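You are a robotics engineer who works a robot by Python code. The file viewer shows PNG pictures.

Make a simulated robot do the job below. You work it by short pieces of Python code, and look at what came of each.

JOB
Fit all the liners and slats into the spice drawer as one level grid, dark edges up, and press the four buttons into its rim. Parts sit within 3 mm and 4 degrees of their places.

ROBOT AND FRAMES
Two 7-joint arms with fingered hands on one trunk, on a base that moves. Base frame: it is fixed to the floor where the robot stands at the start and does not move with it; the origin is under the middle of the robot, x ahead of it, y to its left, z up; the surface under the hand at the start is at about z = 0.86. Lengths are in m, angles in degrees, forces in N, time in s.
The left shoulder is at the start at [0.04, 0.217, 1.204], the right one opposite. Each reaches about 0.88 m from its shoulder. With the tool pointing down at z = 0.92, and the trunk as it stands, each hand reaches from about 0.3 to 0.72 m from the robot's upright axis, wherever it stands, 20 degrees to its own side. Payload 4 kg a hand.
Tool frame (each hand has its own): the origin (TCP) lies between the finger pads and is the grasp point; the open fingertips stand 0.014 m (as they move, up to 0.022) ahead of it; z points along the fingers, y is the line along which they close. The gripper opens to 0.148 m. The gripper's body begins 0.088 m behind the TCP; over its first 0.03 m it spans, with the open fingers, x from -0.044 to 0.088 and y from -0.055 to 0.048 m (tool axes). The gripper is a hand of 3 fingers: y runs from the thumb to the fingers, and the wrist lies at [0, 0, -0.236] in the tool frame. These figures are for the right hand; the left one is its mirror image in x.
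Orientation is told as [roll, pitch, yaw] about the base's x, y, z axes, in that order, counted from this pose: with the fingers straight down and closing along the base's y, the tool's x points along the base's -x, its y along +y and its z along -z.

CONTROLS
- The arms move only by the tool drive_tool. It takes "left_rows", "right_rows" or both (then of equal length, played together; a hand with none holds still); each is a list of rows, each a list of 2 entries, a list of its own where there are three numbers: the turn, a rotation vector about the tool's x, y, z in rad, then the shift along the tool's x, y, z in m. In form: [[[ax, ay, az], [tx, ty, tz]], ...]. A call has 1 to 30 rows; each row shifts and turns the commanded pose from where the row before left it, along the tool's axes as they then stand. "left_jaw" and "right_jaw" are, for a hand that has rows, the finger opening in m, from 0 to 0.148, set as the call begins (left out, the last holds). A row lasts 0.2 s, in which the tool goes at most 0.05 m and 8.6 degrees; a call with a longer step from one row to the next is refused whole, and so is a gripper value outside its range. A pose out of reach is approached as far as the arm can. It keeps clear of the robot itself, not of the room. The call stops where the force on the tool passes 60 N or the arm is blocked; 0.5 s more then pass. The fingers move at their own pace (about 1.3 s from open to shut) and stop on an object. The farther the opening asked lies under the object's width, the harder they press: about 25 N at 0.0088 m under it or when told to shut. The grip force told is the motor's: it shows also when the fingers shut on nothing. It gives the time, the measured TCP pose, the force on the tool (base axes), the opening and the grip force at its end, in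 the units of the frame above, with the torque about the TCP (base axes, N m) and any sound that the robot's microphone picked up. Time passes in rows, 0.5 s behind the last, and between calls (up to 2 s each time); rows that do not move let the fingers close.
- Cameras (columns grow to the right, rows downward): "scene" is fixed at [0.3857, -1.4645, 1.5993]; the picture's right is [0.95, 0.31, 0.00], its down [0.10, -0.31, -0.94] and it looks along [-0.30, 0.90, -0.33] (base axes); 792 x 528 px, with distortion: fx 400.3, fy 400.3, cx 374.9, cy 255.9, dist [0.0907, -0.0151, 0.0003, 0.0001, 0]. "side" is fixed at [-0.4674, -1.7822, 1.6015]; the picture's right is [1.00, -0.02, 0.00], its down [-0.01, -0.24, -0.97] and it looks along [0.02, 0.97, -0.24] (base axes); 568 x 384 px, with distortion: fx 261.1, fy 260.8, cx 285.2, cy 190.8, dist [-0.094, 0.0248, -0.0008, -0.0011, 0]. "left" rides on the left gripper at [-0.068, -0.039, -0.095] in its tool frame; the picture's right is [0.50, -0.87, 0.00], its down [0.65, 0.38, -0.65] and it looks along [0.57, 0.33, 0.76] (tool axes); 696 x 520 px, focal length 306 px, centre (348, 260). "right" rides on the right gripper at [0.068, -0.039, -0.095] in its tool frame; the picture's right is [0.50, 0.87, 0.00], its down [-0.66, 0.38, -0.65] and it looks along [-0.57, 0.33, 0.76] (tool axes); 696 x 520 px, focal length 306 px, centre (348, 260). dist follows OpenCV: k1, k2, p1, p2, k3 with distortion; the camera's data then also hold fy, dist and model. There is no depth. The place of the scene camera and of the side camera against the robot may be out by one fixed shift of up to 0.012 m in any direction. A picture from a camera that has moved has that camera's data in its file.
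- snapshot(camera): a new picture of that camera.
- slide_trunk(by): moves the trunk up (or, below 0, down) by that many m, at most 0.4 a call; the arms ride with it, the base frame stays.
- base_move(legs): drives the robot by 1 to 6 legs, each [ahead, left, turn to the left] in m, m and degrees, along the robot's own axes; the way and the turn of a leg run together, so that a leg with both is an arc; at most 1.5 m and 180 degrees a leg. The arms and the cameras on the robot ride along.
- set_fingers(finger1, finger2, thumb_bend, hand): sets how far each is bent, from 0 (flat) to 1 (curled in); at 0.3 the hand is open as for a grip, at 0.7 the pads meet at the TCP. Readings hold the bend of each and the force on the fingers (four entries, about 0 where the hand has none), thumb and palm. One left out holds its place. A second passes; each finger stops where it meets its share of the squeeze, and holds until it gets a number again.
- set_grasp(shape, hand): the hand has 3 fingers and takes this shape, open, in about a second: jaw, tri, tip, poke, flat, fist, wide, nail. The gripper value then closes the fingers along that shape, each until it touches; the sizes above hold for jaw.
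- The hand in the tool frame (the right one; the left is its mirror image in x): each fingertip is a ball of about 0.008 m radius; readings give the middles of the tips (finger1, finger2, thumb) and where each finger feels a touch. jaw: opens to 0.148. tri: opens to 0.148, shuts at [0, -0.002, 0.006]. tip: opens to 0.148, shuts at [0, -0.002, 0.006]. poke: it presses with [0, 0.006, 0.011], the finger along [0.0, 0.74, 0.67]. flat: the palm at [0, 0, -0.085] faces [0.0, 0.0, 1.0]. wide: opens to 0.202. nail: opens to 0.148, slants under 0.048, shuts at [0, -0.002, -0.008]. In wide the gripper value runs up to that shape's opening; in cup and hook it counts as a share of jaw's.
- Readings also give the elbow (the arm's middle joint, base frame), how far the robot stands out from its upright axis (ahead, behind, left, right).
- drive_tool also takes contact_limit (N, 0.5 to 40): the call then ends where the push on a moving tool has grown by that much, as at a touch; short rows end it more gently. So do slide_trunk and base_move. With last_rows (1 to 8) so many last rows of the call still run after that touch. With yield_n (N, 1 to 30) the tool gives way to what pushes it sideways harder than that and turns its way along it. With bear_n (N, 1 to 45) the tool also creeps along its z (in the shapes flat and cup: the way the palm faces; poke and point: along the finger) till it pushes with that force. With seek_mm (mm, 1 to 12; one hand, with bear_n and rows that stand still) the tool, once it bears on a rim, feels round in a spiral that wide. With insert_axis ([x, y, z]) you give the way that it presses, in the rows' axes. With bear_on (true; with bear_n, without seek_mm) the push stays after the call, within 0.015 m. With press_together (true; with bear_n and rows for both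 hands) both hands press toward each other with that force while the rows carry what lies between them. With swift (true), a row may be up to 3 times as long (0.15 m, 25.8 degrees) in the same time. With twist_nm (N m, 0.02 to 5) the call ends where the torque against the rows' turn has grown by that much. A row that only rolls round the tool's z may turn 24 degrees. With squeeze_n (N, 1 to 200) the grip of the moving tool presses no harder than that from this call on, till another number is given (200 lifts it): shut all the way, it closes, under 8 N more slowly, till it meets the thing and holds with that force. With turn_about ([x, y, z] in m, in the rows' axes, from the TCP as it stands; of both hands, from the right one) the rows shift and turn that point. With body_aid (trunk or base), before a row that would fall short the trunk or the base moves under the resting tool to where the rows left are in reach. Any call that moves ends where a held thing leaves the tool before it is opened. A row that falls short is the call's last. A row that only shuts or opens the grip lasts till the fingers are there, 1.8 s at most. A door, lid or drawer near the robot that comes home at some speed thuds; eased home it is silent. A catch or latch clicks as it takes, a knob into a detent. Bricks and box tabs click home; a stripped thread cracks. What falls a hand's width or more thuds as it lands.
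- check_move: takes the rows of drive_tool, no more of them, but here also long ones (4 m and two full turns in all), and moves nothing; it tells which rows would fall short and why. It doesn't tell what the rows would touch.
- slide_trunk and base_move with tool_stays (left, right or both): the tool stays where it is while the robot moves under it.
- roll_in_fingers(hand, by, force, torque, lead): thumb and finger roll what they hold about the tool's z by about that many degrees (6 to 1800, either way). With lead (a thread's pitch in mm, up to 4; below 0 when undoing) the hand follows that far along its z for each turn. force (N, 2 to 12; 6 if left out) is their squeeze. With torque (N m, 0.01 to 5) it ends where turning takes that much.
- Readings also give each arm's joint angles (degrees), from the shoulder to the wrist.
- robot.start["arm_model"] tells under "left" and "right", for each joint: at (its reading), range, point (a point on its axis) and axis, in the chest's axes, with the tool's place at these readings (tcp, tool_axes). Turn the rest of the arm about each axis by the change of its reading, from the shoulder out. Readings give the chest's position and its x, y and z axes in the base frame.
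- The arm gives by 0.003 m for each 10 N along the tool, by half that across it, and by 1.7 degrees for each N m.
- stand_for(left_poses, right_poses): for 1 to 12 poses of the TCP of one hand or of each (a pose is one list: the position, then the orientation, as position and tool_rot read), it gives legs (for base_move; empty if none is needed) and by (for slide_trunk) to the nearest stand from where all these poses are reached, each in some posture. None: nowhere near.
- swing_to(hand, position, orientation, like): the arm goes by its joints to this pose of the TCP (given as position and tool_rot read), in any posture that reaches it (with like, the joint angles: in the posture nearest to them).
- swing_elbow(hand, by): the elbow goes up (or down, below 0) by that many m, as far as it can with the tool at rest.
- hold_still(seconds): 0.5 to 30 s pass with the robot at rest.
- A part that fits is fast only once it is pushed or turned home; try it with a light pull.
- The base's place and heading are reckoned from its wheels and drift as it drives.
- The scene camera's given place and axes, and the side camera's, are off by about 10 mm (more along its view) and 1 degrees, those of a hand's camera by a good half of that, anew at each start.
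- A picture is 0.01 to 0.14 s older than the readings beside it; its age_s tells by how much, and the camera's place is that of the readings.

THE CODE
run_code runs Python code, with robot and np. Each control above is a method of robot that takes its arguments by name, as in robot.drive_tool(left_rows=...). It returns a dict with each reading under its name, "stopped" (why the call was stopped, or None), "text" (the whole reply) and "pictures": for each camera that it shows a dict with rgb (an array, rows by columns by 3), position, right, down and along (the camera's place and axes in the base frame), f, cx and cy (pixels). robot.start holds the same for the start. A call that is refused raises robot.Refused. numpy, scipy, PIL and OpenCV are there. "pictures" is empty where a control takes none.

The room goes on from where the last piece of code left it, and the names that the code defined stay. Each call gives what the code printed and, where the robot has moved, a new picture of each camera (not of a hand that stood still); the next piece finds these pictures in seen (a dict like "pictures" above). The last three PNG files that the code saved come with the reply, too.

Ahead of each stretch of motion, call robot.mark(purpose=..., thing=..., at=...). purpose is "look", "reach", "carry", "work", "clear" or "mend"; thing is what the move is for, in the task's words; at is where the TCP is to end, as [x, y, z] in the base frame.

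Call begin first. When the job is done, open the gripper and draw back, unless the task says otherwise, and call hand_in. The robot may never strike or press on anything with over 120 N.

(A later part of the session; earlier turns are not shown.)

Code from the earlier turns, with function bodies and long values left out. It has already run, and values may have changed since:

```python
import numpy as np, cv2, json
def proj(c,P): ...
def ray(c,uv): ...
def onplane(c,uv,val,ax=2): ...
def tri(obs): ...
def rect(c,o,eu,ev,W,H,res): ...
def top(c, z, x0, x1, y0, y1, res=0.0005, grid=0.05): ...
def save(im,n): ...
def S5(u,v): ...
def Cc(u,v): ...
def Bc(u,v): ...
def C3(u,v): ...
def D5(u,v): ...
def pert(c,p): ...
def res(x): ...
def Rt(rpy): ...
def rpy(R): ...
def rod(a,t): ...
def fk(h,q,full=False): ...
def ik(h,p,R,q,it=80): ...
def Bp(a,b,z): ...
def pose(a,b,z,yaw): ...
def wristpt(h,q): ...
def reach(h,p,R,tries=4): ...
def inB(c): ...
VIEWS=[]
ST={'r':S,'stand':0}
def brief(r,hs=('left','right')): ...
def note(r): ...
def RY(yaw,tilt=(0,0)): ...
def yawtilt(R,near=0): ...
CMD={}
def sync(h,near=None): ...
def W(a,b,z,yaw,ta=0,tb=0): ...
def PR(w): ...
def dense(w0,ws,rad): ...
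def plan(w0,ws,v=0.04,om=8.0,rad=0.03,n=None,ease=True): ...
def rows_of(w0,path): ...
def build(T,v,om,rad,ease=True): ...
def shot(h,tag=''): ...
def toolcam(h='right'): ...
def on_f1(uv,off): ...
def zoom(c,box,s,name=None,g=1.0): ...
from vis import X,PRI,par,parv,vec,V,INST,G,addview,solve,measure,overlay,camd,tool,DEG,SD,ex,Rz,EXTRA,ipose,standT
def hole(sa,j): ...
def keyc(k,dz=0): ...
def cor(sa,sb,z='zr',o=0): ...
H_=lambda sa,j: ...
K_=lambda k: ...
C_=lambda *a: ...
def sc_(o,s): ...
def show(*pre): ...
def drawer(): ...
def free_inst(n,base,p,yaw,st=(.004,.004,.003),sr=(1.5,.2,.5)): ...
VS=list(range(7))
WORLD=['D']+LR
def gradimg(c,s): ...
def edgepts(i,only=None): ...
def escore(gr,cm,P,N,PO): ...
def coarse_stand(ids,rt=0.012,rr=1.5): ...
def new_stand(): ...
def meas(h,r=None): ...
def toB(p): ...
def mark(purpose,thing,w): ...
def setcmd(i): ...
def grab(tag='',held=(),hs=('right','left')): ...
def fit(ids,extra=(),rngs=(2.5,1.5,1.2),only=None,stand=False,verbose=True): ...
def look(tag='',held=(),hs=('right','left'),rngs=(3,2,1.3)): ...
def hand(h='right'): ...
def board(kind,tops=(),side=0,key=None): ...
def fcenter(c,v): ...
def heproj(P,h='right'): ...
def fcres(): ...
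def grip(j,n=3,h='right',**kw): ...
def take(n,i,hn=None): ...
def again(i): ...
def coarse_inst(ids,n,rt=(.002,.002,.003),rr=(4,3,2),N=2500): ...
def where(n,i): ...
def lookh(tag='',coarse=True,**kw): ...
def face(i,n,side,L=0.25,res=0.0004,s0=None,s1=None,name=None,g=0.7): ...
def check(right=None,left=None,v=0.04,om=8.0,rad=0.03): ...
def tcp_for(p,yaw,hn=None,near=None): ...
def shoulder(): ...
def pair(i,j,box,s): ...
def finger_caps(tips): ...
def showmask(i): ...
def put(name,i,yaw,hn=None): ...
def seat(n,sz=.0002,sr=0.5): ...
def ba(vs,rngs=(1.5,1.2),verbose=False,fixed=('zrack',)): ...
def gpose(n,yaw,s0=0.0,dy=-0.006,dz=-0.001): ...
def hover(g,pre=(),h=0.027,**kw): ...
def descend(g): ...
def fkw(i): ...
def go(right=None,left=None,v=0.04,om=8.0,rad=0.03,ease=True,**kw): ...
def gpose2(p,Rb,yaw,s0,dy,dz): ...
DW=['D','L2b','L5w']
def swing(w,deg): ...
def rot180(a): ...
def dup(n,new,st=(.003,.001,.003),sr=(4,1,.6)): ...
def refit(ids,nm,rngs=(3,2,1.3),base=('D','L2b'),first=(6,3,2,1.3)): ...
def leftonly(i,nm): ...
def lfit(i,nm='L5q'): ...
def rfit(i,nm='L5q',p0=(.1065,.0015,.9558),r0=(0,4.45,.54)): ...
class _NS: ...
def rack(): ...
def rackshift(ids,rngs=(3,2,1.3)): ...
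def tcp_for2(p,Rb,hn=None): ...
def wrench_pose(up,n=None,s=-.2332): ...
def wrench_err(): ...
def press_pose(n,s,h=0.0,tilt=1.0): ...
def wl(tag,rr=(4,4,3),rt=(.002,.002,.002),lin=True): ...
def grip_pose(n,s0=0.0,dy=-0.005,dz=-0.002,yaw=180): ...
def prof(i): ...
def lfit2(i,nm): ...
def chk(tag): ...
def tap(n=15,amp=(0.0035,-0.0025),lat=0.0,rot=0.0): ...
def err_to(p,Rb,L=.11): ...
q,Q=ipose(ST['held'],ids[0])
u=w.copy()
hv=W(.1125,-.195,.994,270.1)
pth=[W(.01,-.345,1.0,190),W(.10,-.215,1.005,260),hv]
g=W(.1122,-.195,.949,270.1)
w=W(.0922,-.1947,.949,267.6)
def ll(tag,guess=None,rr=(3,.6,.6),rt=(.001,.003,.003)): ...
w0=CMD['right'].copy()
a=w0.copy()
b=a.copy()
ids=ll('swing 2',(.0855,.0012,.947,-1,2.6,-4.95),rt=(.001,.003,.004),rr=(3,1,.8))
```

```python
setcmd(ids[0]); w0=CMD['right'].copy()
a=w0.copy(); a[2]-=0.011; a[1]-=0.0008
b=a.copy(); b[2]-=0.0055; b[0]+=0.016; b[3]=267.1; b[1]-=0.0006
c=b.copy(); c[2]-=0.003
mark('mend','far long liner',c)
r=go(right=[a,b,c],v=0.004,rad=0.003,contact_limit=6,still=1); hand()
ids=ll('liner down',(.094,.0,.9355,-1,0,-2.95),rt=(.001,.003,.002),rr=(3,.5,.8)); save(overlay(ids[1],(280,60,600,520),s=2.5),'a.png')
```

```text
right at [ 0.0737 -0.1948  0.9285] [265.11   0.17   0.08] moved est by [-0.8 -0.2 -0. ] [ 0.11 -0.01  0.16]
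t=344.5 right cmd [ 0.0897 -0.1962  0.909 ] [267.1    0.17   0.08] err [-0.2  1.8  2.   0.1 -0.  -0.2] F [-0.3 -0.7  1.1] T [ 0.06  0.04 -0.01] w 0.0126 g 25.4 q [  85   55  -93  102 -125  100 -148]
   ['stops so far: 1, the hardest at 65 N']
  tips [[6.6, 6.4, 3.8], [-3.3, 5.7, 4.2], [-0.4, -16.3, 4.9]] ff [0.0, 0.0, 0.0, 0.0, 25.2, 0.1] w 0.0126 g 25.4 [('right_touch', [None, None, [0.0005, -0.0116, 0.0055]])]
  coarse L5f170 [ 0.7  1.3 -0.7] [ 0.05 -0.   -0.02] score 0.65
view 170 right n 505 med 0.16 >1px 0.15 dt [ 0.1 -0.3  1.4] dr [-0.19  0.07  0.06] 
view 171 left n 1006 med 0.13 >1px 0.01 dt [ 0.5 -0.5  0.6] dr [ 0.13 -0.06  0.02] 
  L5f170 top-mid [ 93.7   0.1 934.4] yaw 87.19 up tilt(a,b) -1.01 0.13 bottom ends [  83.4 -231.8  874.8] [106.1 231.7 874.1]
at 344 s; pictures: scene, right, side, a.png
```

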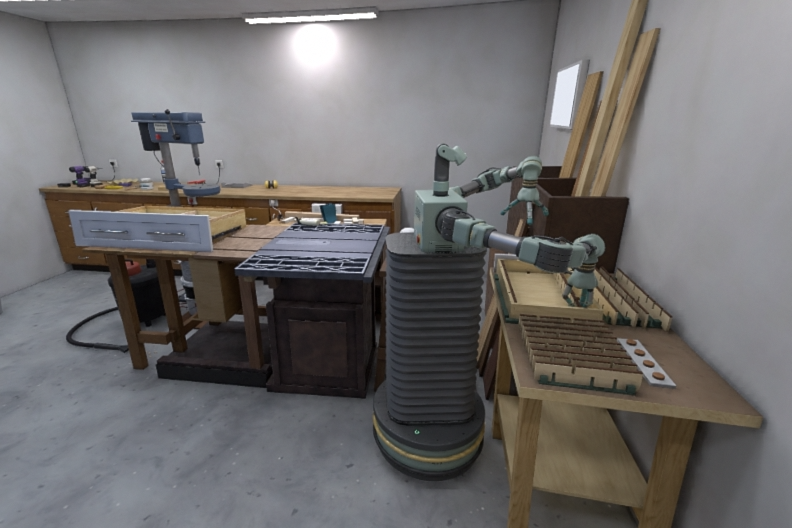

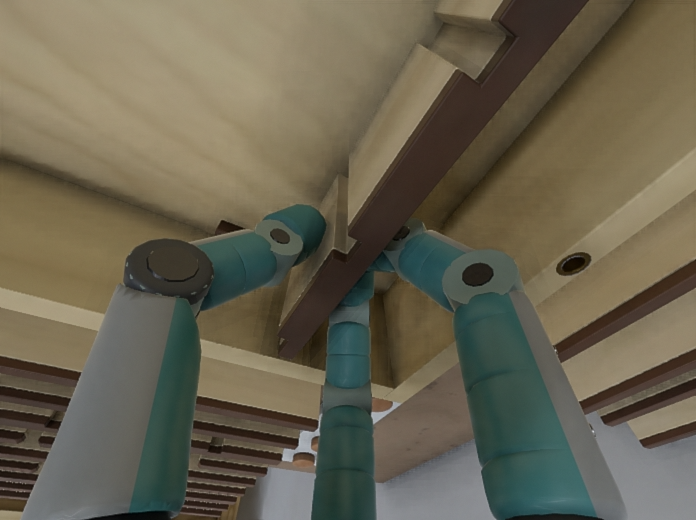

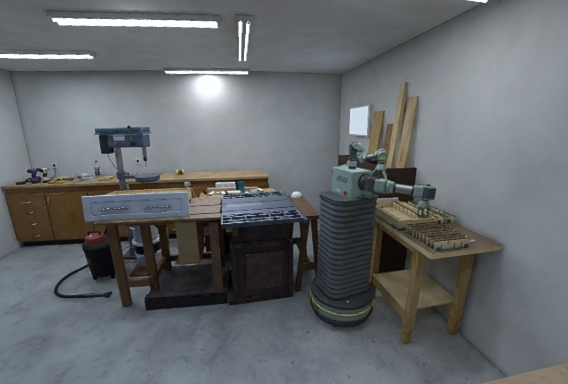

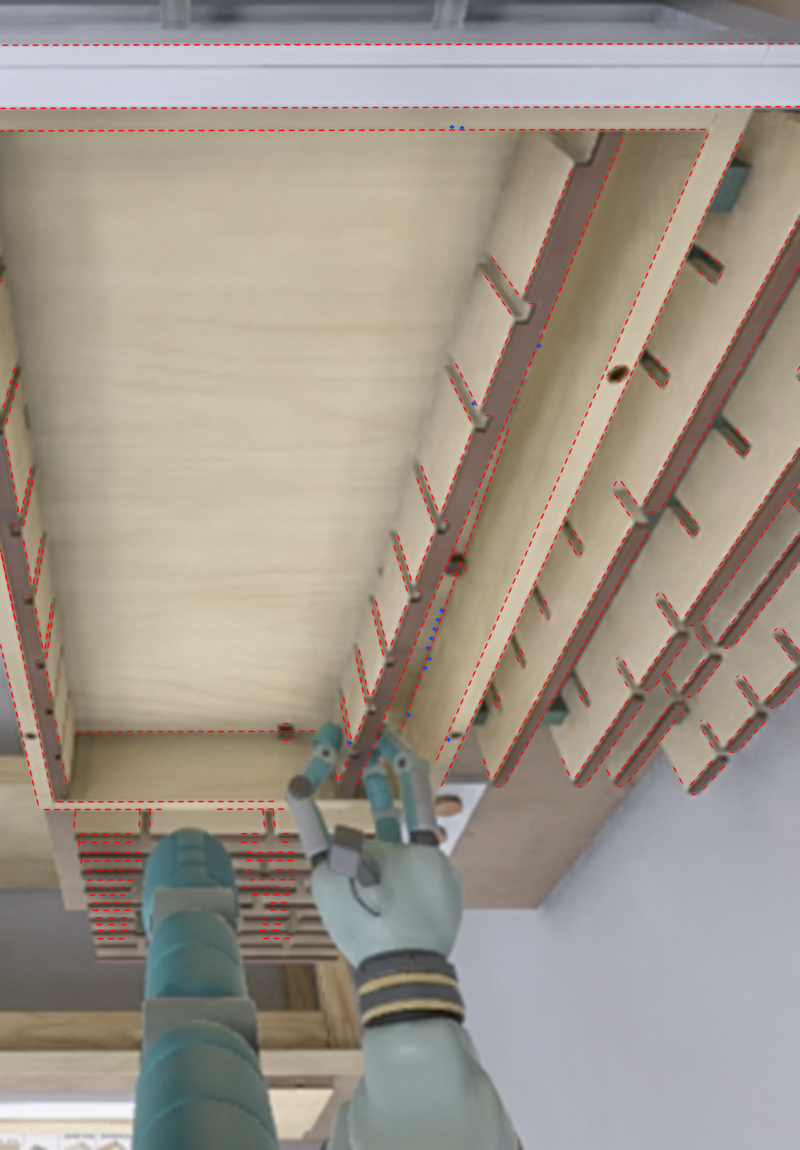

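```python
w=CMD['right'].copy(); u=w.copy(); u[2]=0.968; u[1]+=0.004
mark('clear','far long liner',u)
grip(0.028,3)
r=go(right=[u],v=0.015)
st=W(.010,0.0,.8765,270)
mark('reach','far long liner',st)
r=go(right=[W(.05,-.12,.975,269),W(.010,0,.968,270)],v=0.03,right_jaw=0.202); hand()
ids=ll('before push',None,rt=(.001,.001,.001),rr=(1.5,.2,.3)); setcmd(ids[0])
r=go(right=[W(.010,0,.90,270),st],v=0.02,rad=0.005); hand()
```

```text
t=346.5 None F [-1.3  5.  -0.6] T [-0.1  -0.    0.09]
  tips [[17.3, 11.0, 5.4], [-18.1, 10.9, 5.9], [-0.1, -22.4, 6.2]] ff [0.0, 4.6, 0.0, 0.0, 0.0, 0.0] w 0.0282 g 0.2 [('right_touch', [None, [-0.0468, 0.0231, -0.0231], None])]
t=348.1 right cmd [ 0.0897 -0.1922  0.968 ] [267.1    0.17   0.08] err [-1.   2.   0.1  0.  -0.  -0.3] F [0.9 0.5 0.4] T [ 0.    0.   -0.02] w 0.0283 g 0.0 q [  93   54  -93  103 -123  107 -150]
   ['stops so far: 1, the hardest at 65 N']
t=351.1 right cmd [0.01  0.    0.968] [270.   0.   0.] err [-1.6  4.8 -2.8 -0.4 -0.1  0. ] F [ 0.6 -0.7  0.2] T [-0.04 -0.04  0.01] w 0.2005 g 0.0 q [  91   30  -89  110 -125  111 -123]
   ['stops so far: 1, the hardest at 65 N']
  tips [[93.6, 53.8, -11.1], [-93.9, 55.4, -11.2], [0.0, -109.0, -13.7]] ff [0.1, 0.1, 0.1, 0.1, 0.0, 0.0] w 0.2005 g 0.0 []
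  coarse L5f172 [ 0.2 -0.2  0.9] [-0.12 -0.09 -0.19] score 0.74
view 172 right n 790 med 0.17 >1px 0.01 dt [ 0.7 -0.   1.1] dr [-0.01 -0.07 -0.01] 
view 173 left n 827 med 0.11 >1px 0.00 dt [ 0.4 -0.7  0.2] dr [ 0.18 -0.05  0.15] 
  L5f172 top-mid [ 94.1   0.4 935. ] yaw 86.96 up tilt(a,b) -0.52 0.06 bottom ends [  82.3 -231.3  875.1] [106.9 232.  874.9]
  right at [0.0092 0.0031 0.9666] [269.62  -0.08  -0.03] moved est by [ 0.8 -1.7  1.4] [ 0.02  0.06 -0.07]
t=353.0 right cmd [0.01   0.     0.8765] [270.   0.   0.] err [-0.1 -1.9 -1.   0.  -0.1  0.1] F [0.  0.2 0.7] T [-0.02  0.   -0.02] w 0.2005 g 0.0 q [  82   30  -94  109 -131  102 -120]
   ['stops so far: 1, the hardest at 65 N']
  tips [[93.6, 53.8, -11.1], [-93.9, 55.4, -11.2], [0.0, -109.0, -13.7]] ff [0.0, 0.0, 0.1, 0.0, 0.0, 0.0] w 0.2005 g 0.0 []
at 353 s; pictures: scene, right, side
```

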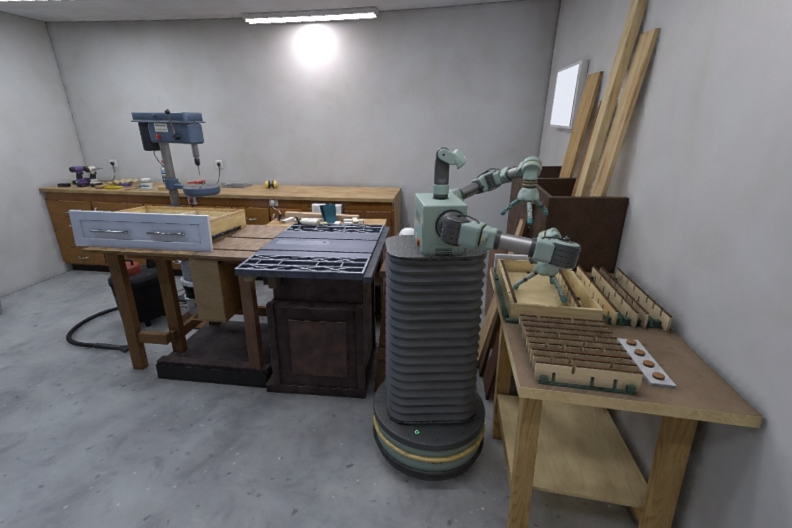

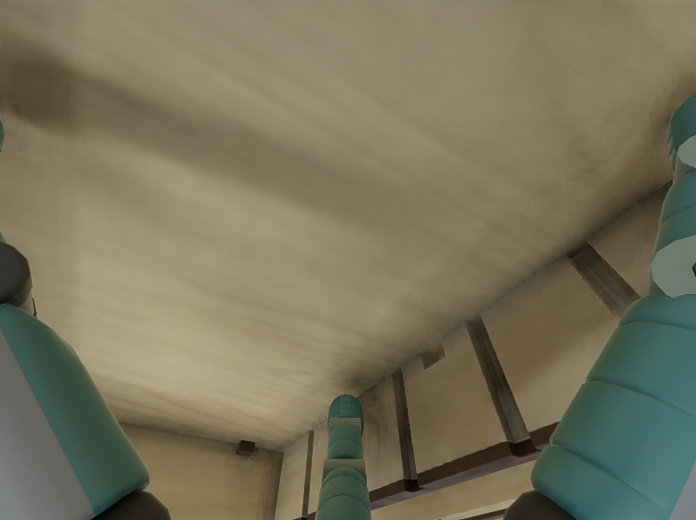

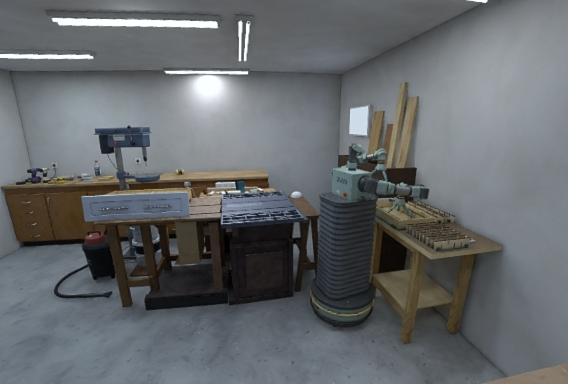

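```python
w=W(.070,0.0,.8765,269.7)
mark('work','far long liner',W(.0655,0,.8765,269.7))
r=go(right=[w],v=0.003,contact_limit=5,still=1); hand(); print(meas('right')[0])
ids=ll('pushed',(.1338,0,.9355,0,0,0),rt=(.001,.003,.001),rr=(2,.1,.6)); save(overlay(ids[1],(200,60,600,460),s=2.5),'a.png'); save(overlay(ids[0],s=2),'b.png')
```

```text
t=357.7 right cmd [0.07   0.     0.8765] [269.7   0.    0. ] err [-4.5 -1.3 -0.3  0.3 -0.1  0.1] F [-3.7 -0.8 -0.1] T [ 0.03 -0.03 -0.03] w 0.2021 g 0.2 q [  84   28  -95   96 -127  100 -130]
  STOP: stopped in row 21 (right hand): the force on the tool changed by as much as was asked; the commanded pose now lies on the row's line, as far along as the tool got
   ['stops so far: 1, the hardest at 65 N', "stopped in row 21 (right hand): the force on the tool changed by as much as was asked; the commanded pose now lies on the row's line, as far along as the tool got"]
  tips [[95.7, 55.7, -11.3], [-95.9, 54.6, -11.8], [0.0, -109.0, -13.7]] ff [1.7, 1.8, 0.0, 0.0, 0.0, 0.0] w 0.2021 g 0.2 [('right_touch', [[0.1009, 0.0629, -0.0087], [-0.1009, 0.0635, -0.0091], None])]
[ 0.0655 -0.0013  0.8762]
  coarse L5f174 [ 0.4 -0.  -0.3] [-2.08  0.02  0.03] score 0.72
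view 174 right n 408 med 0.28 >1px 0.01 dt [ 0.7 -0.1  0.2] dr [ 0.07 -0.06  0.13] 
view 175 left n 786 med 0.14 >1px 0.01 dt [ 0.7 -0.7  0.3] dr [ 0.17 -0.05  0.15] 
  L5f174 top-mid [134.2  -0.4 934.6] yaw 89.84 up tilt(a,b) -1.37 0.01 bottom ends [ 135.  -232.4  874.6] [136.2 231.6 874.6]
at 358 s; pictures: scene, right, side, a.png, b.png
```

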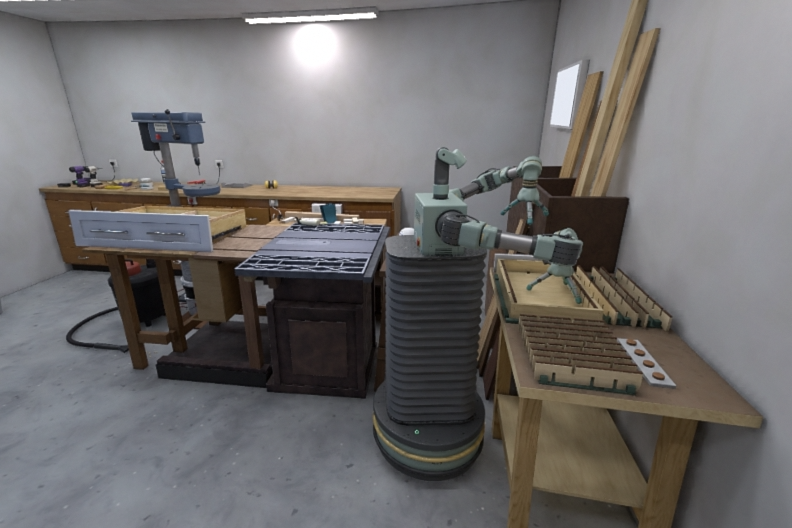

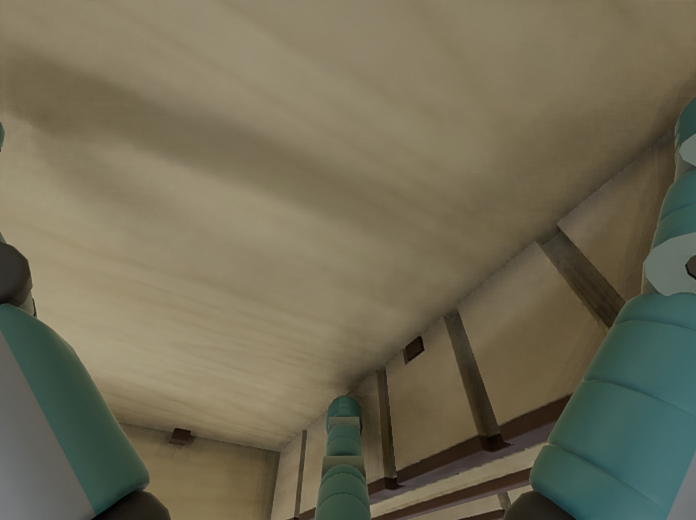

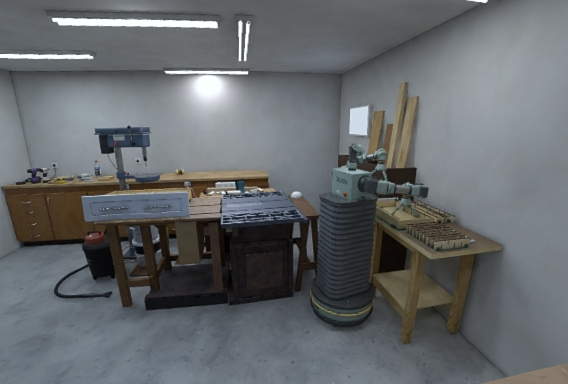

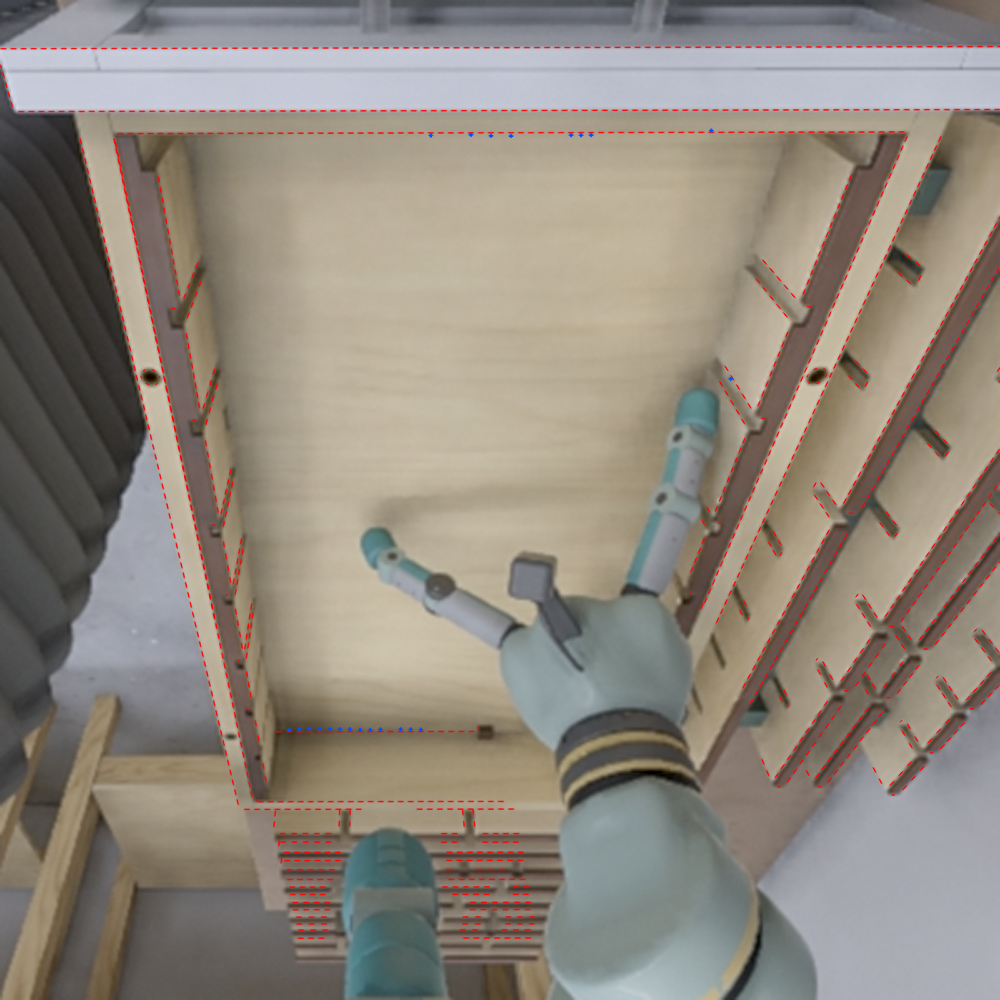

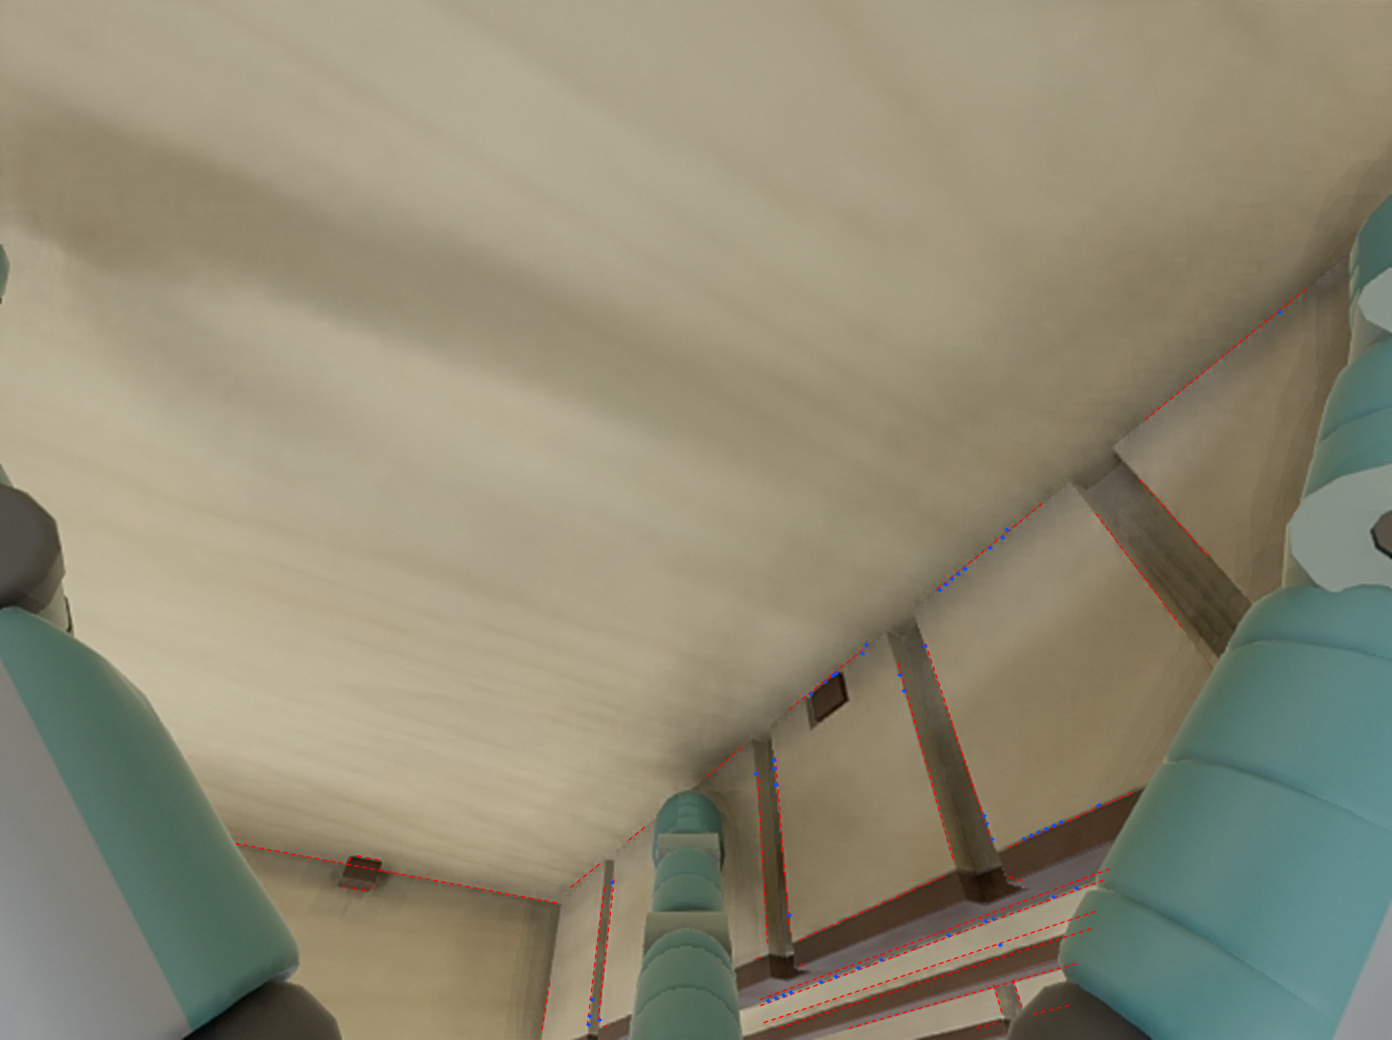

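```python
a=zoom(V[166],(400,0,540,100),5,None,.7); b=zoom(V[102],(390,0,590,143),3.5,None,.7)
c=zoom(V[108],(400,110,540,210),5,None,.7); d=zoom(V[158],(500,0,696,140),3.57,None,.7)
h=min(x.shape[0] for x in (a,b,c,d)); w_=min(x.shape[1] for x in (a,b,c,d))
save(np.vstack([np.hstack([a[:h,:w_],b[:h,:w_]]),np.hstack([c[:h,:w_],d[:h,:w_]])]),'a.png')
a=zoom(V[0],(180,70,330,170),5,None,.7); b=zoom(V[104],(220,110,340,190),6.25,None,.7); c=zoom(V[112],(0,20,240,180),3.125,None,.7); d=zoom(V[106],(430,30,640,170),3.57,None,.7)
h=min(x.shape[0] for x in (a,b,c,d)); w_=min(x.shape[1] for x in (a,b,c,d))
save(np.vstack([np.hstack([a[:h,:w_],b[:h,:w_]]),np.hstack([c[:h,:w_],d[:h,:w_]])]),'b.png')
```

```text
at 358 s; pictures: a.png, b.png
```

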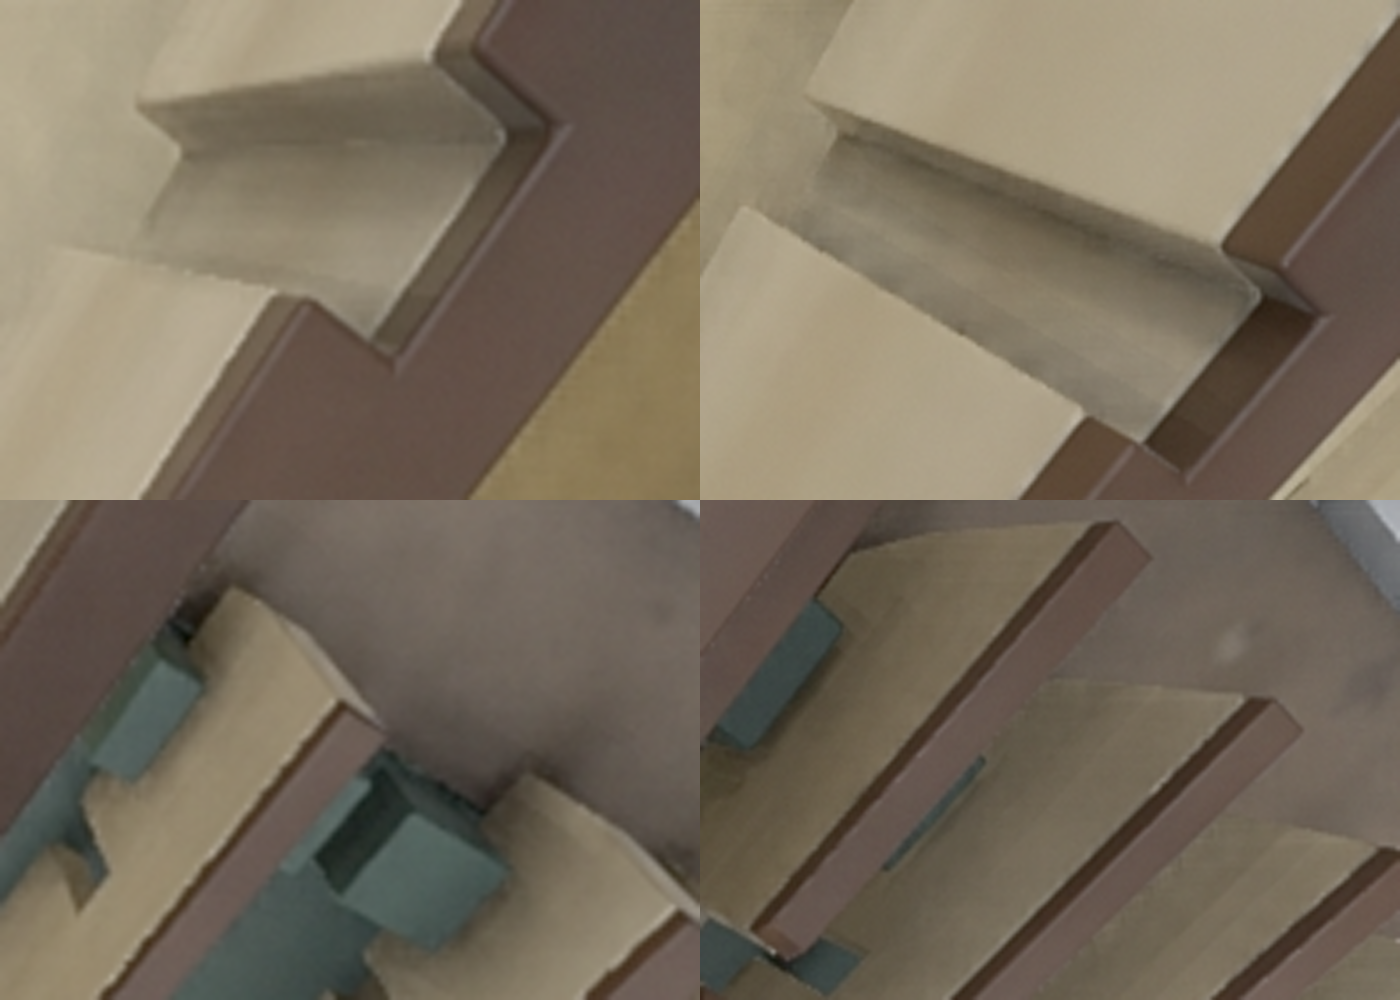

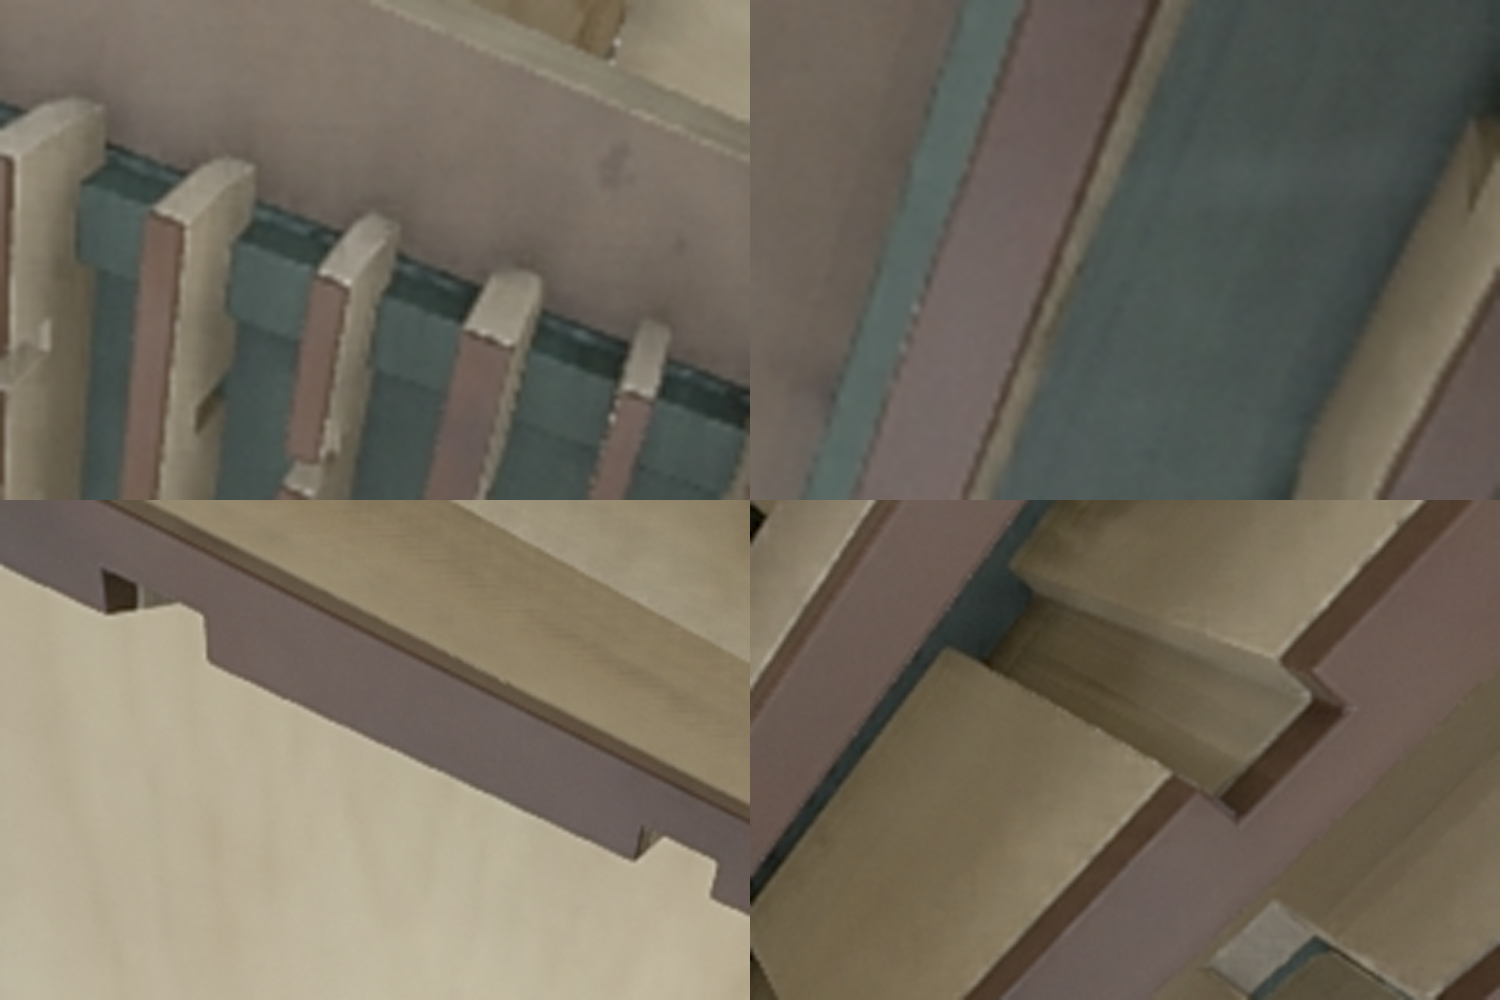

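```python
def face2(i,n,side,s0,s1,res=.00012):
    p,R=ipose(n,i); c=camd(i); t=(X['tl'] if INST[n]['base'] in ('L2','L5','s3','s7') else X['ts'])/2
    im=rect(c,p+R@[s0,side*t,0.005],R[:,0],-R[:,2],s1-s0,0.07,res).copy(); im=((im/255.)**.7*255).astype(np.uint8)
    for x in np.arange(np.ceil(s0/.005)*.005,s1,.005):
        u=int(round((x-s0)/res)); cv2.line(im,(u,0),(u,12),(255,0,0),1); cv2.line(im,(u,im.shape[0]-25),(u,im.shape[0]),(255,0,0),1); cv2.putText(im,'%d'%round(x*1e3),(u-14,24),0,0.35,(255,0,0),1)
    for z in np.arange(0,.061,.01):
        v=int(round((0.005+z)/res)); cv2.line(im,(0,v),(10,v),(255,0,0),1)
    return im
def endface(i,n,sx,res=.00012):
    p,R=ipose(n,i); im=rect(camd(i),p+R@[sx*.1315,-.012,0.005],R[:,1],-R[:,2],.024,.07,res).copy(); im=((im/255.)**.7*255).astype(np.uint8)
    for y in (-.004,.004):
        u=int((y+.012)/res); cv2.line(im,(u,0),(u,20),(255,0,0),1); cv2.line(im,(u,im.shape[0]-25),(u,im.shape[0]),(255,0,0),1)
    return im
A=[face2(158,'r6',-1,-.14,-.11),face2(108,'r9',1,.11,.14),face2(108,'r7',1,.11,.14),face2(111,'s8h110',-1,-.14,-.11),endface(0,'r9',-1),endface(0,'r7',-1)]
save(np.hstack(A),'a.png')
A=[face2(106,'r7',1,-.03,.03),face2(114,'r9',1,-.03,.045),face2(111,'s8h110',-1,-.08,-.01)]
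save(np.hstack(A),'b.png')
```

```text
at 358 s; pictures: a.png, b.png
```

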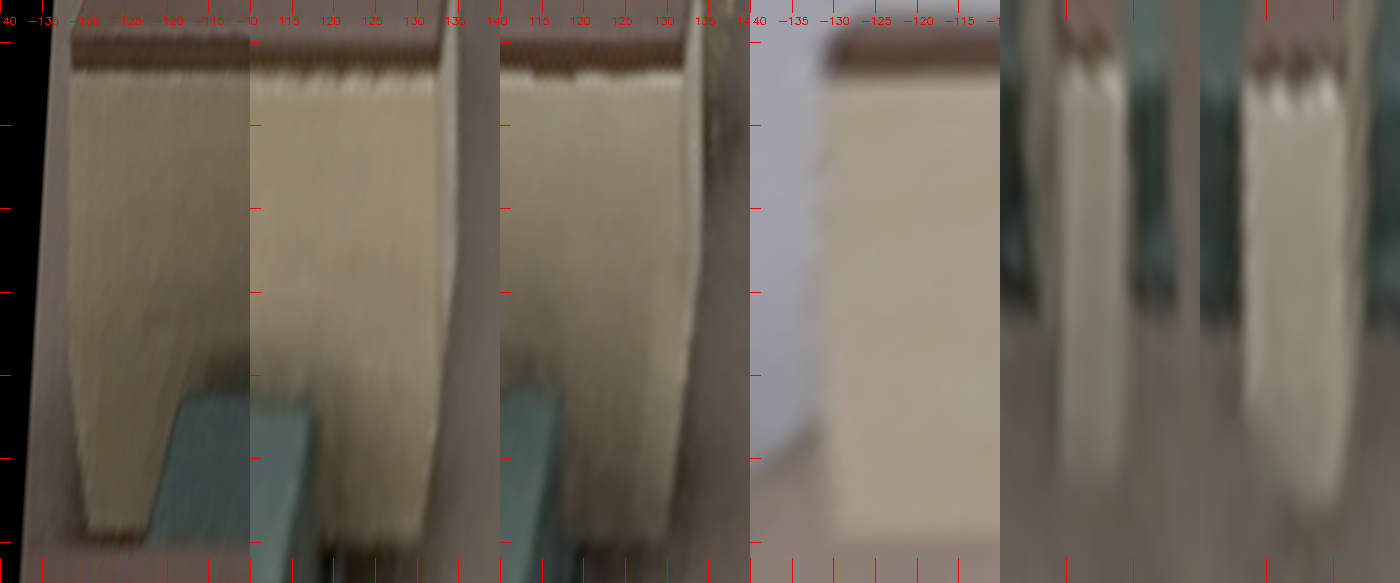

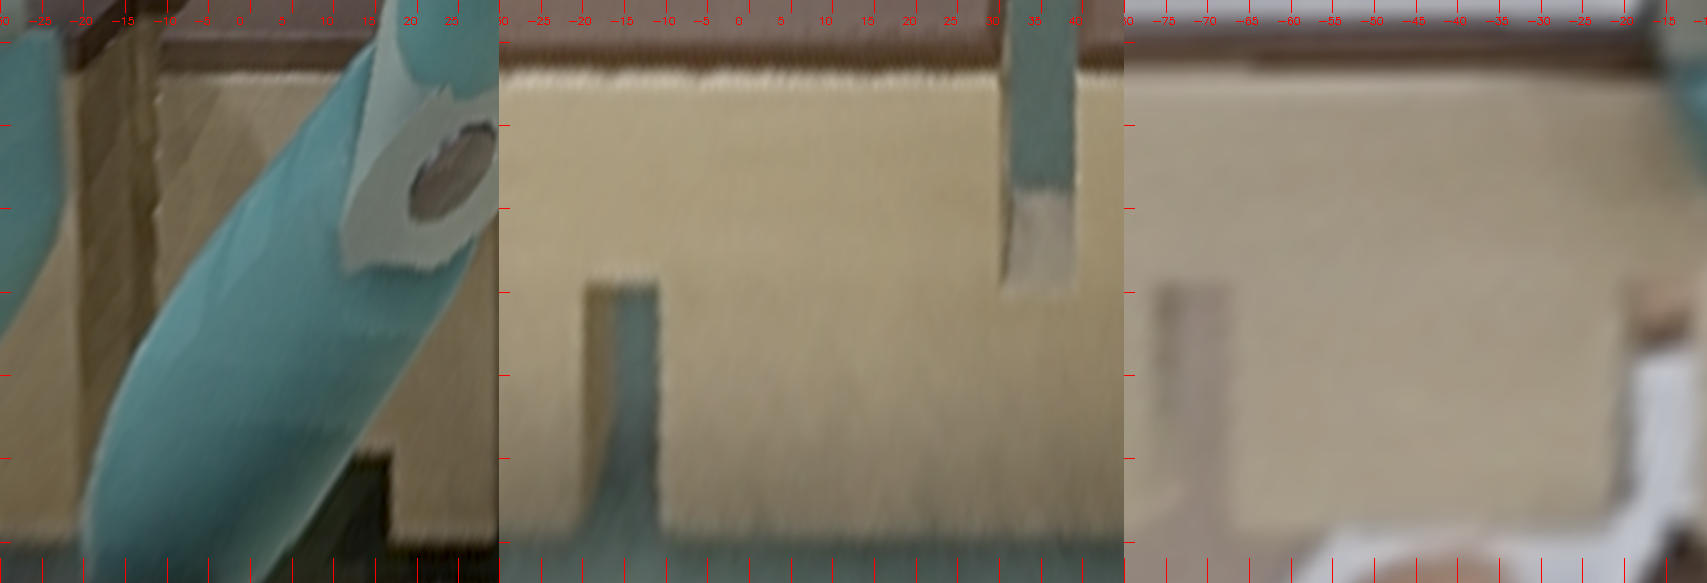

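```python
sync('right'); w=CMD['right'].copy(); a=w.copy(); a[0]-=0.012; b=a.copy(); b[2]=0.985; b[0]-=0.01
mark('clear','far long liner',b)
r=go(right=[a,b],v=0.03,rad=0.008)
g=gpose('r3',180,dy=-0.0055); hv=g.copy(); hv[2]+=0.028
mark('reach','short liner (right wall)',g)
r=go(right=[W(.03,-.1,1.0,255),W(0.0,-.50,.99,183),hv],right_jaw=0.026,still=1); hand()
# refit the far liner at rest
dup(DW[-1],'L5b',st=(.0006,.001,.0002),sr=(.5,.03,.1))
for k,x in zip(('t0','t1','t2','r0','r1','r2'),(.1337,0,.9355,0,0,0)): X['L5b.'+k]=x; PRI['L5b.'+k]=(x,PRI['L5b.'+k][1])
ids=grab('hover s3'); fit(ids[:1],only=rack(),rngs=(5,3,2,1.3)); fit(ids[1:],extra=['L5b'],only=DW,rngs=(3,2,1.3)); VS.extend(ids); setcmd(ids[0]); where('L5b',ids[1]); where('L2b',ids[1])
save(overlay(ids[0],s=2),'a.png'); save(overlay(ids[1],(200,60,600,460),s=2.5),'b.png')
```

```text
t=359.4 right cmd [ 0.0435 -0.0013  0.985 ] [270.    -0.14   0.13] err [-2.6 -0.1  0.9  0.   0.  -0.2] F [-0.3 -0.6  0.1] T [0.01 0.03 0.02] w 0.201 g 0.1 q [  96   30  -92  103 -120  109 -129]
   ['stops so far: 1, the hardest at 65 N']
t=363.8 right cmd [ 0.0003 -0.5408  0.956 ] [180.   0.   0.] err [ 0.1 -2.6 -2.9 -0.1  0.1 -0.4] F [-0.1  0.1  0.9] T [-0.03 -0.02  0.02] w 0.0252 g 0.1 q [  93   94  -93   89 -125  108 -116]
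   ['stops so far: 1, the hardest at 65 N']
  tips [[18.3, 9.6, 6.4], [-18.2, 10.2, 5.3], [0.3, -21.1, 6.6]] ff [0.0, 0.0, 0.1, 0.0, 0.0, 0.0] w 0.0252 g 0.1 []
view 176 right n 601 med 0.25 >1px 0.06 dt [0.2 0.2 0.6] dr [-0.01 -0.    0.08] 
view 177 left n 1030 med 0.13 >1px 0.00 dt [ 0.6 -1.4  0.6] dr [ 0.18 -0.09  0.1 ] 
  right at [-0.0005 -0.5424  0.953 ] [179.99   0.    -0.2 ] moved est by [-0.8 -1.7 -3. ] [-0.01  0.   -0.2 ]
  L5b top-mid [134.    0.5 935.5] yaw 89.99 up tilt(a,b) 0.02 0.00 bottom ends [ 133.9 -231.5  875.5] [134.  232.5 875.5]
  L2b top-mid [-134.    -0.1  935.6] yaw 89.92 up tilt(a,b) -0.07 0.00 bottom ends [-134.3 -232.1  875.6] [-133.7  231.9  875.6]
at 364 s; pictures: scene, right, side, a.png, b.png
```

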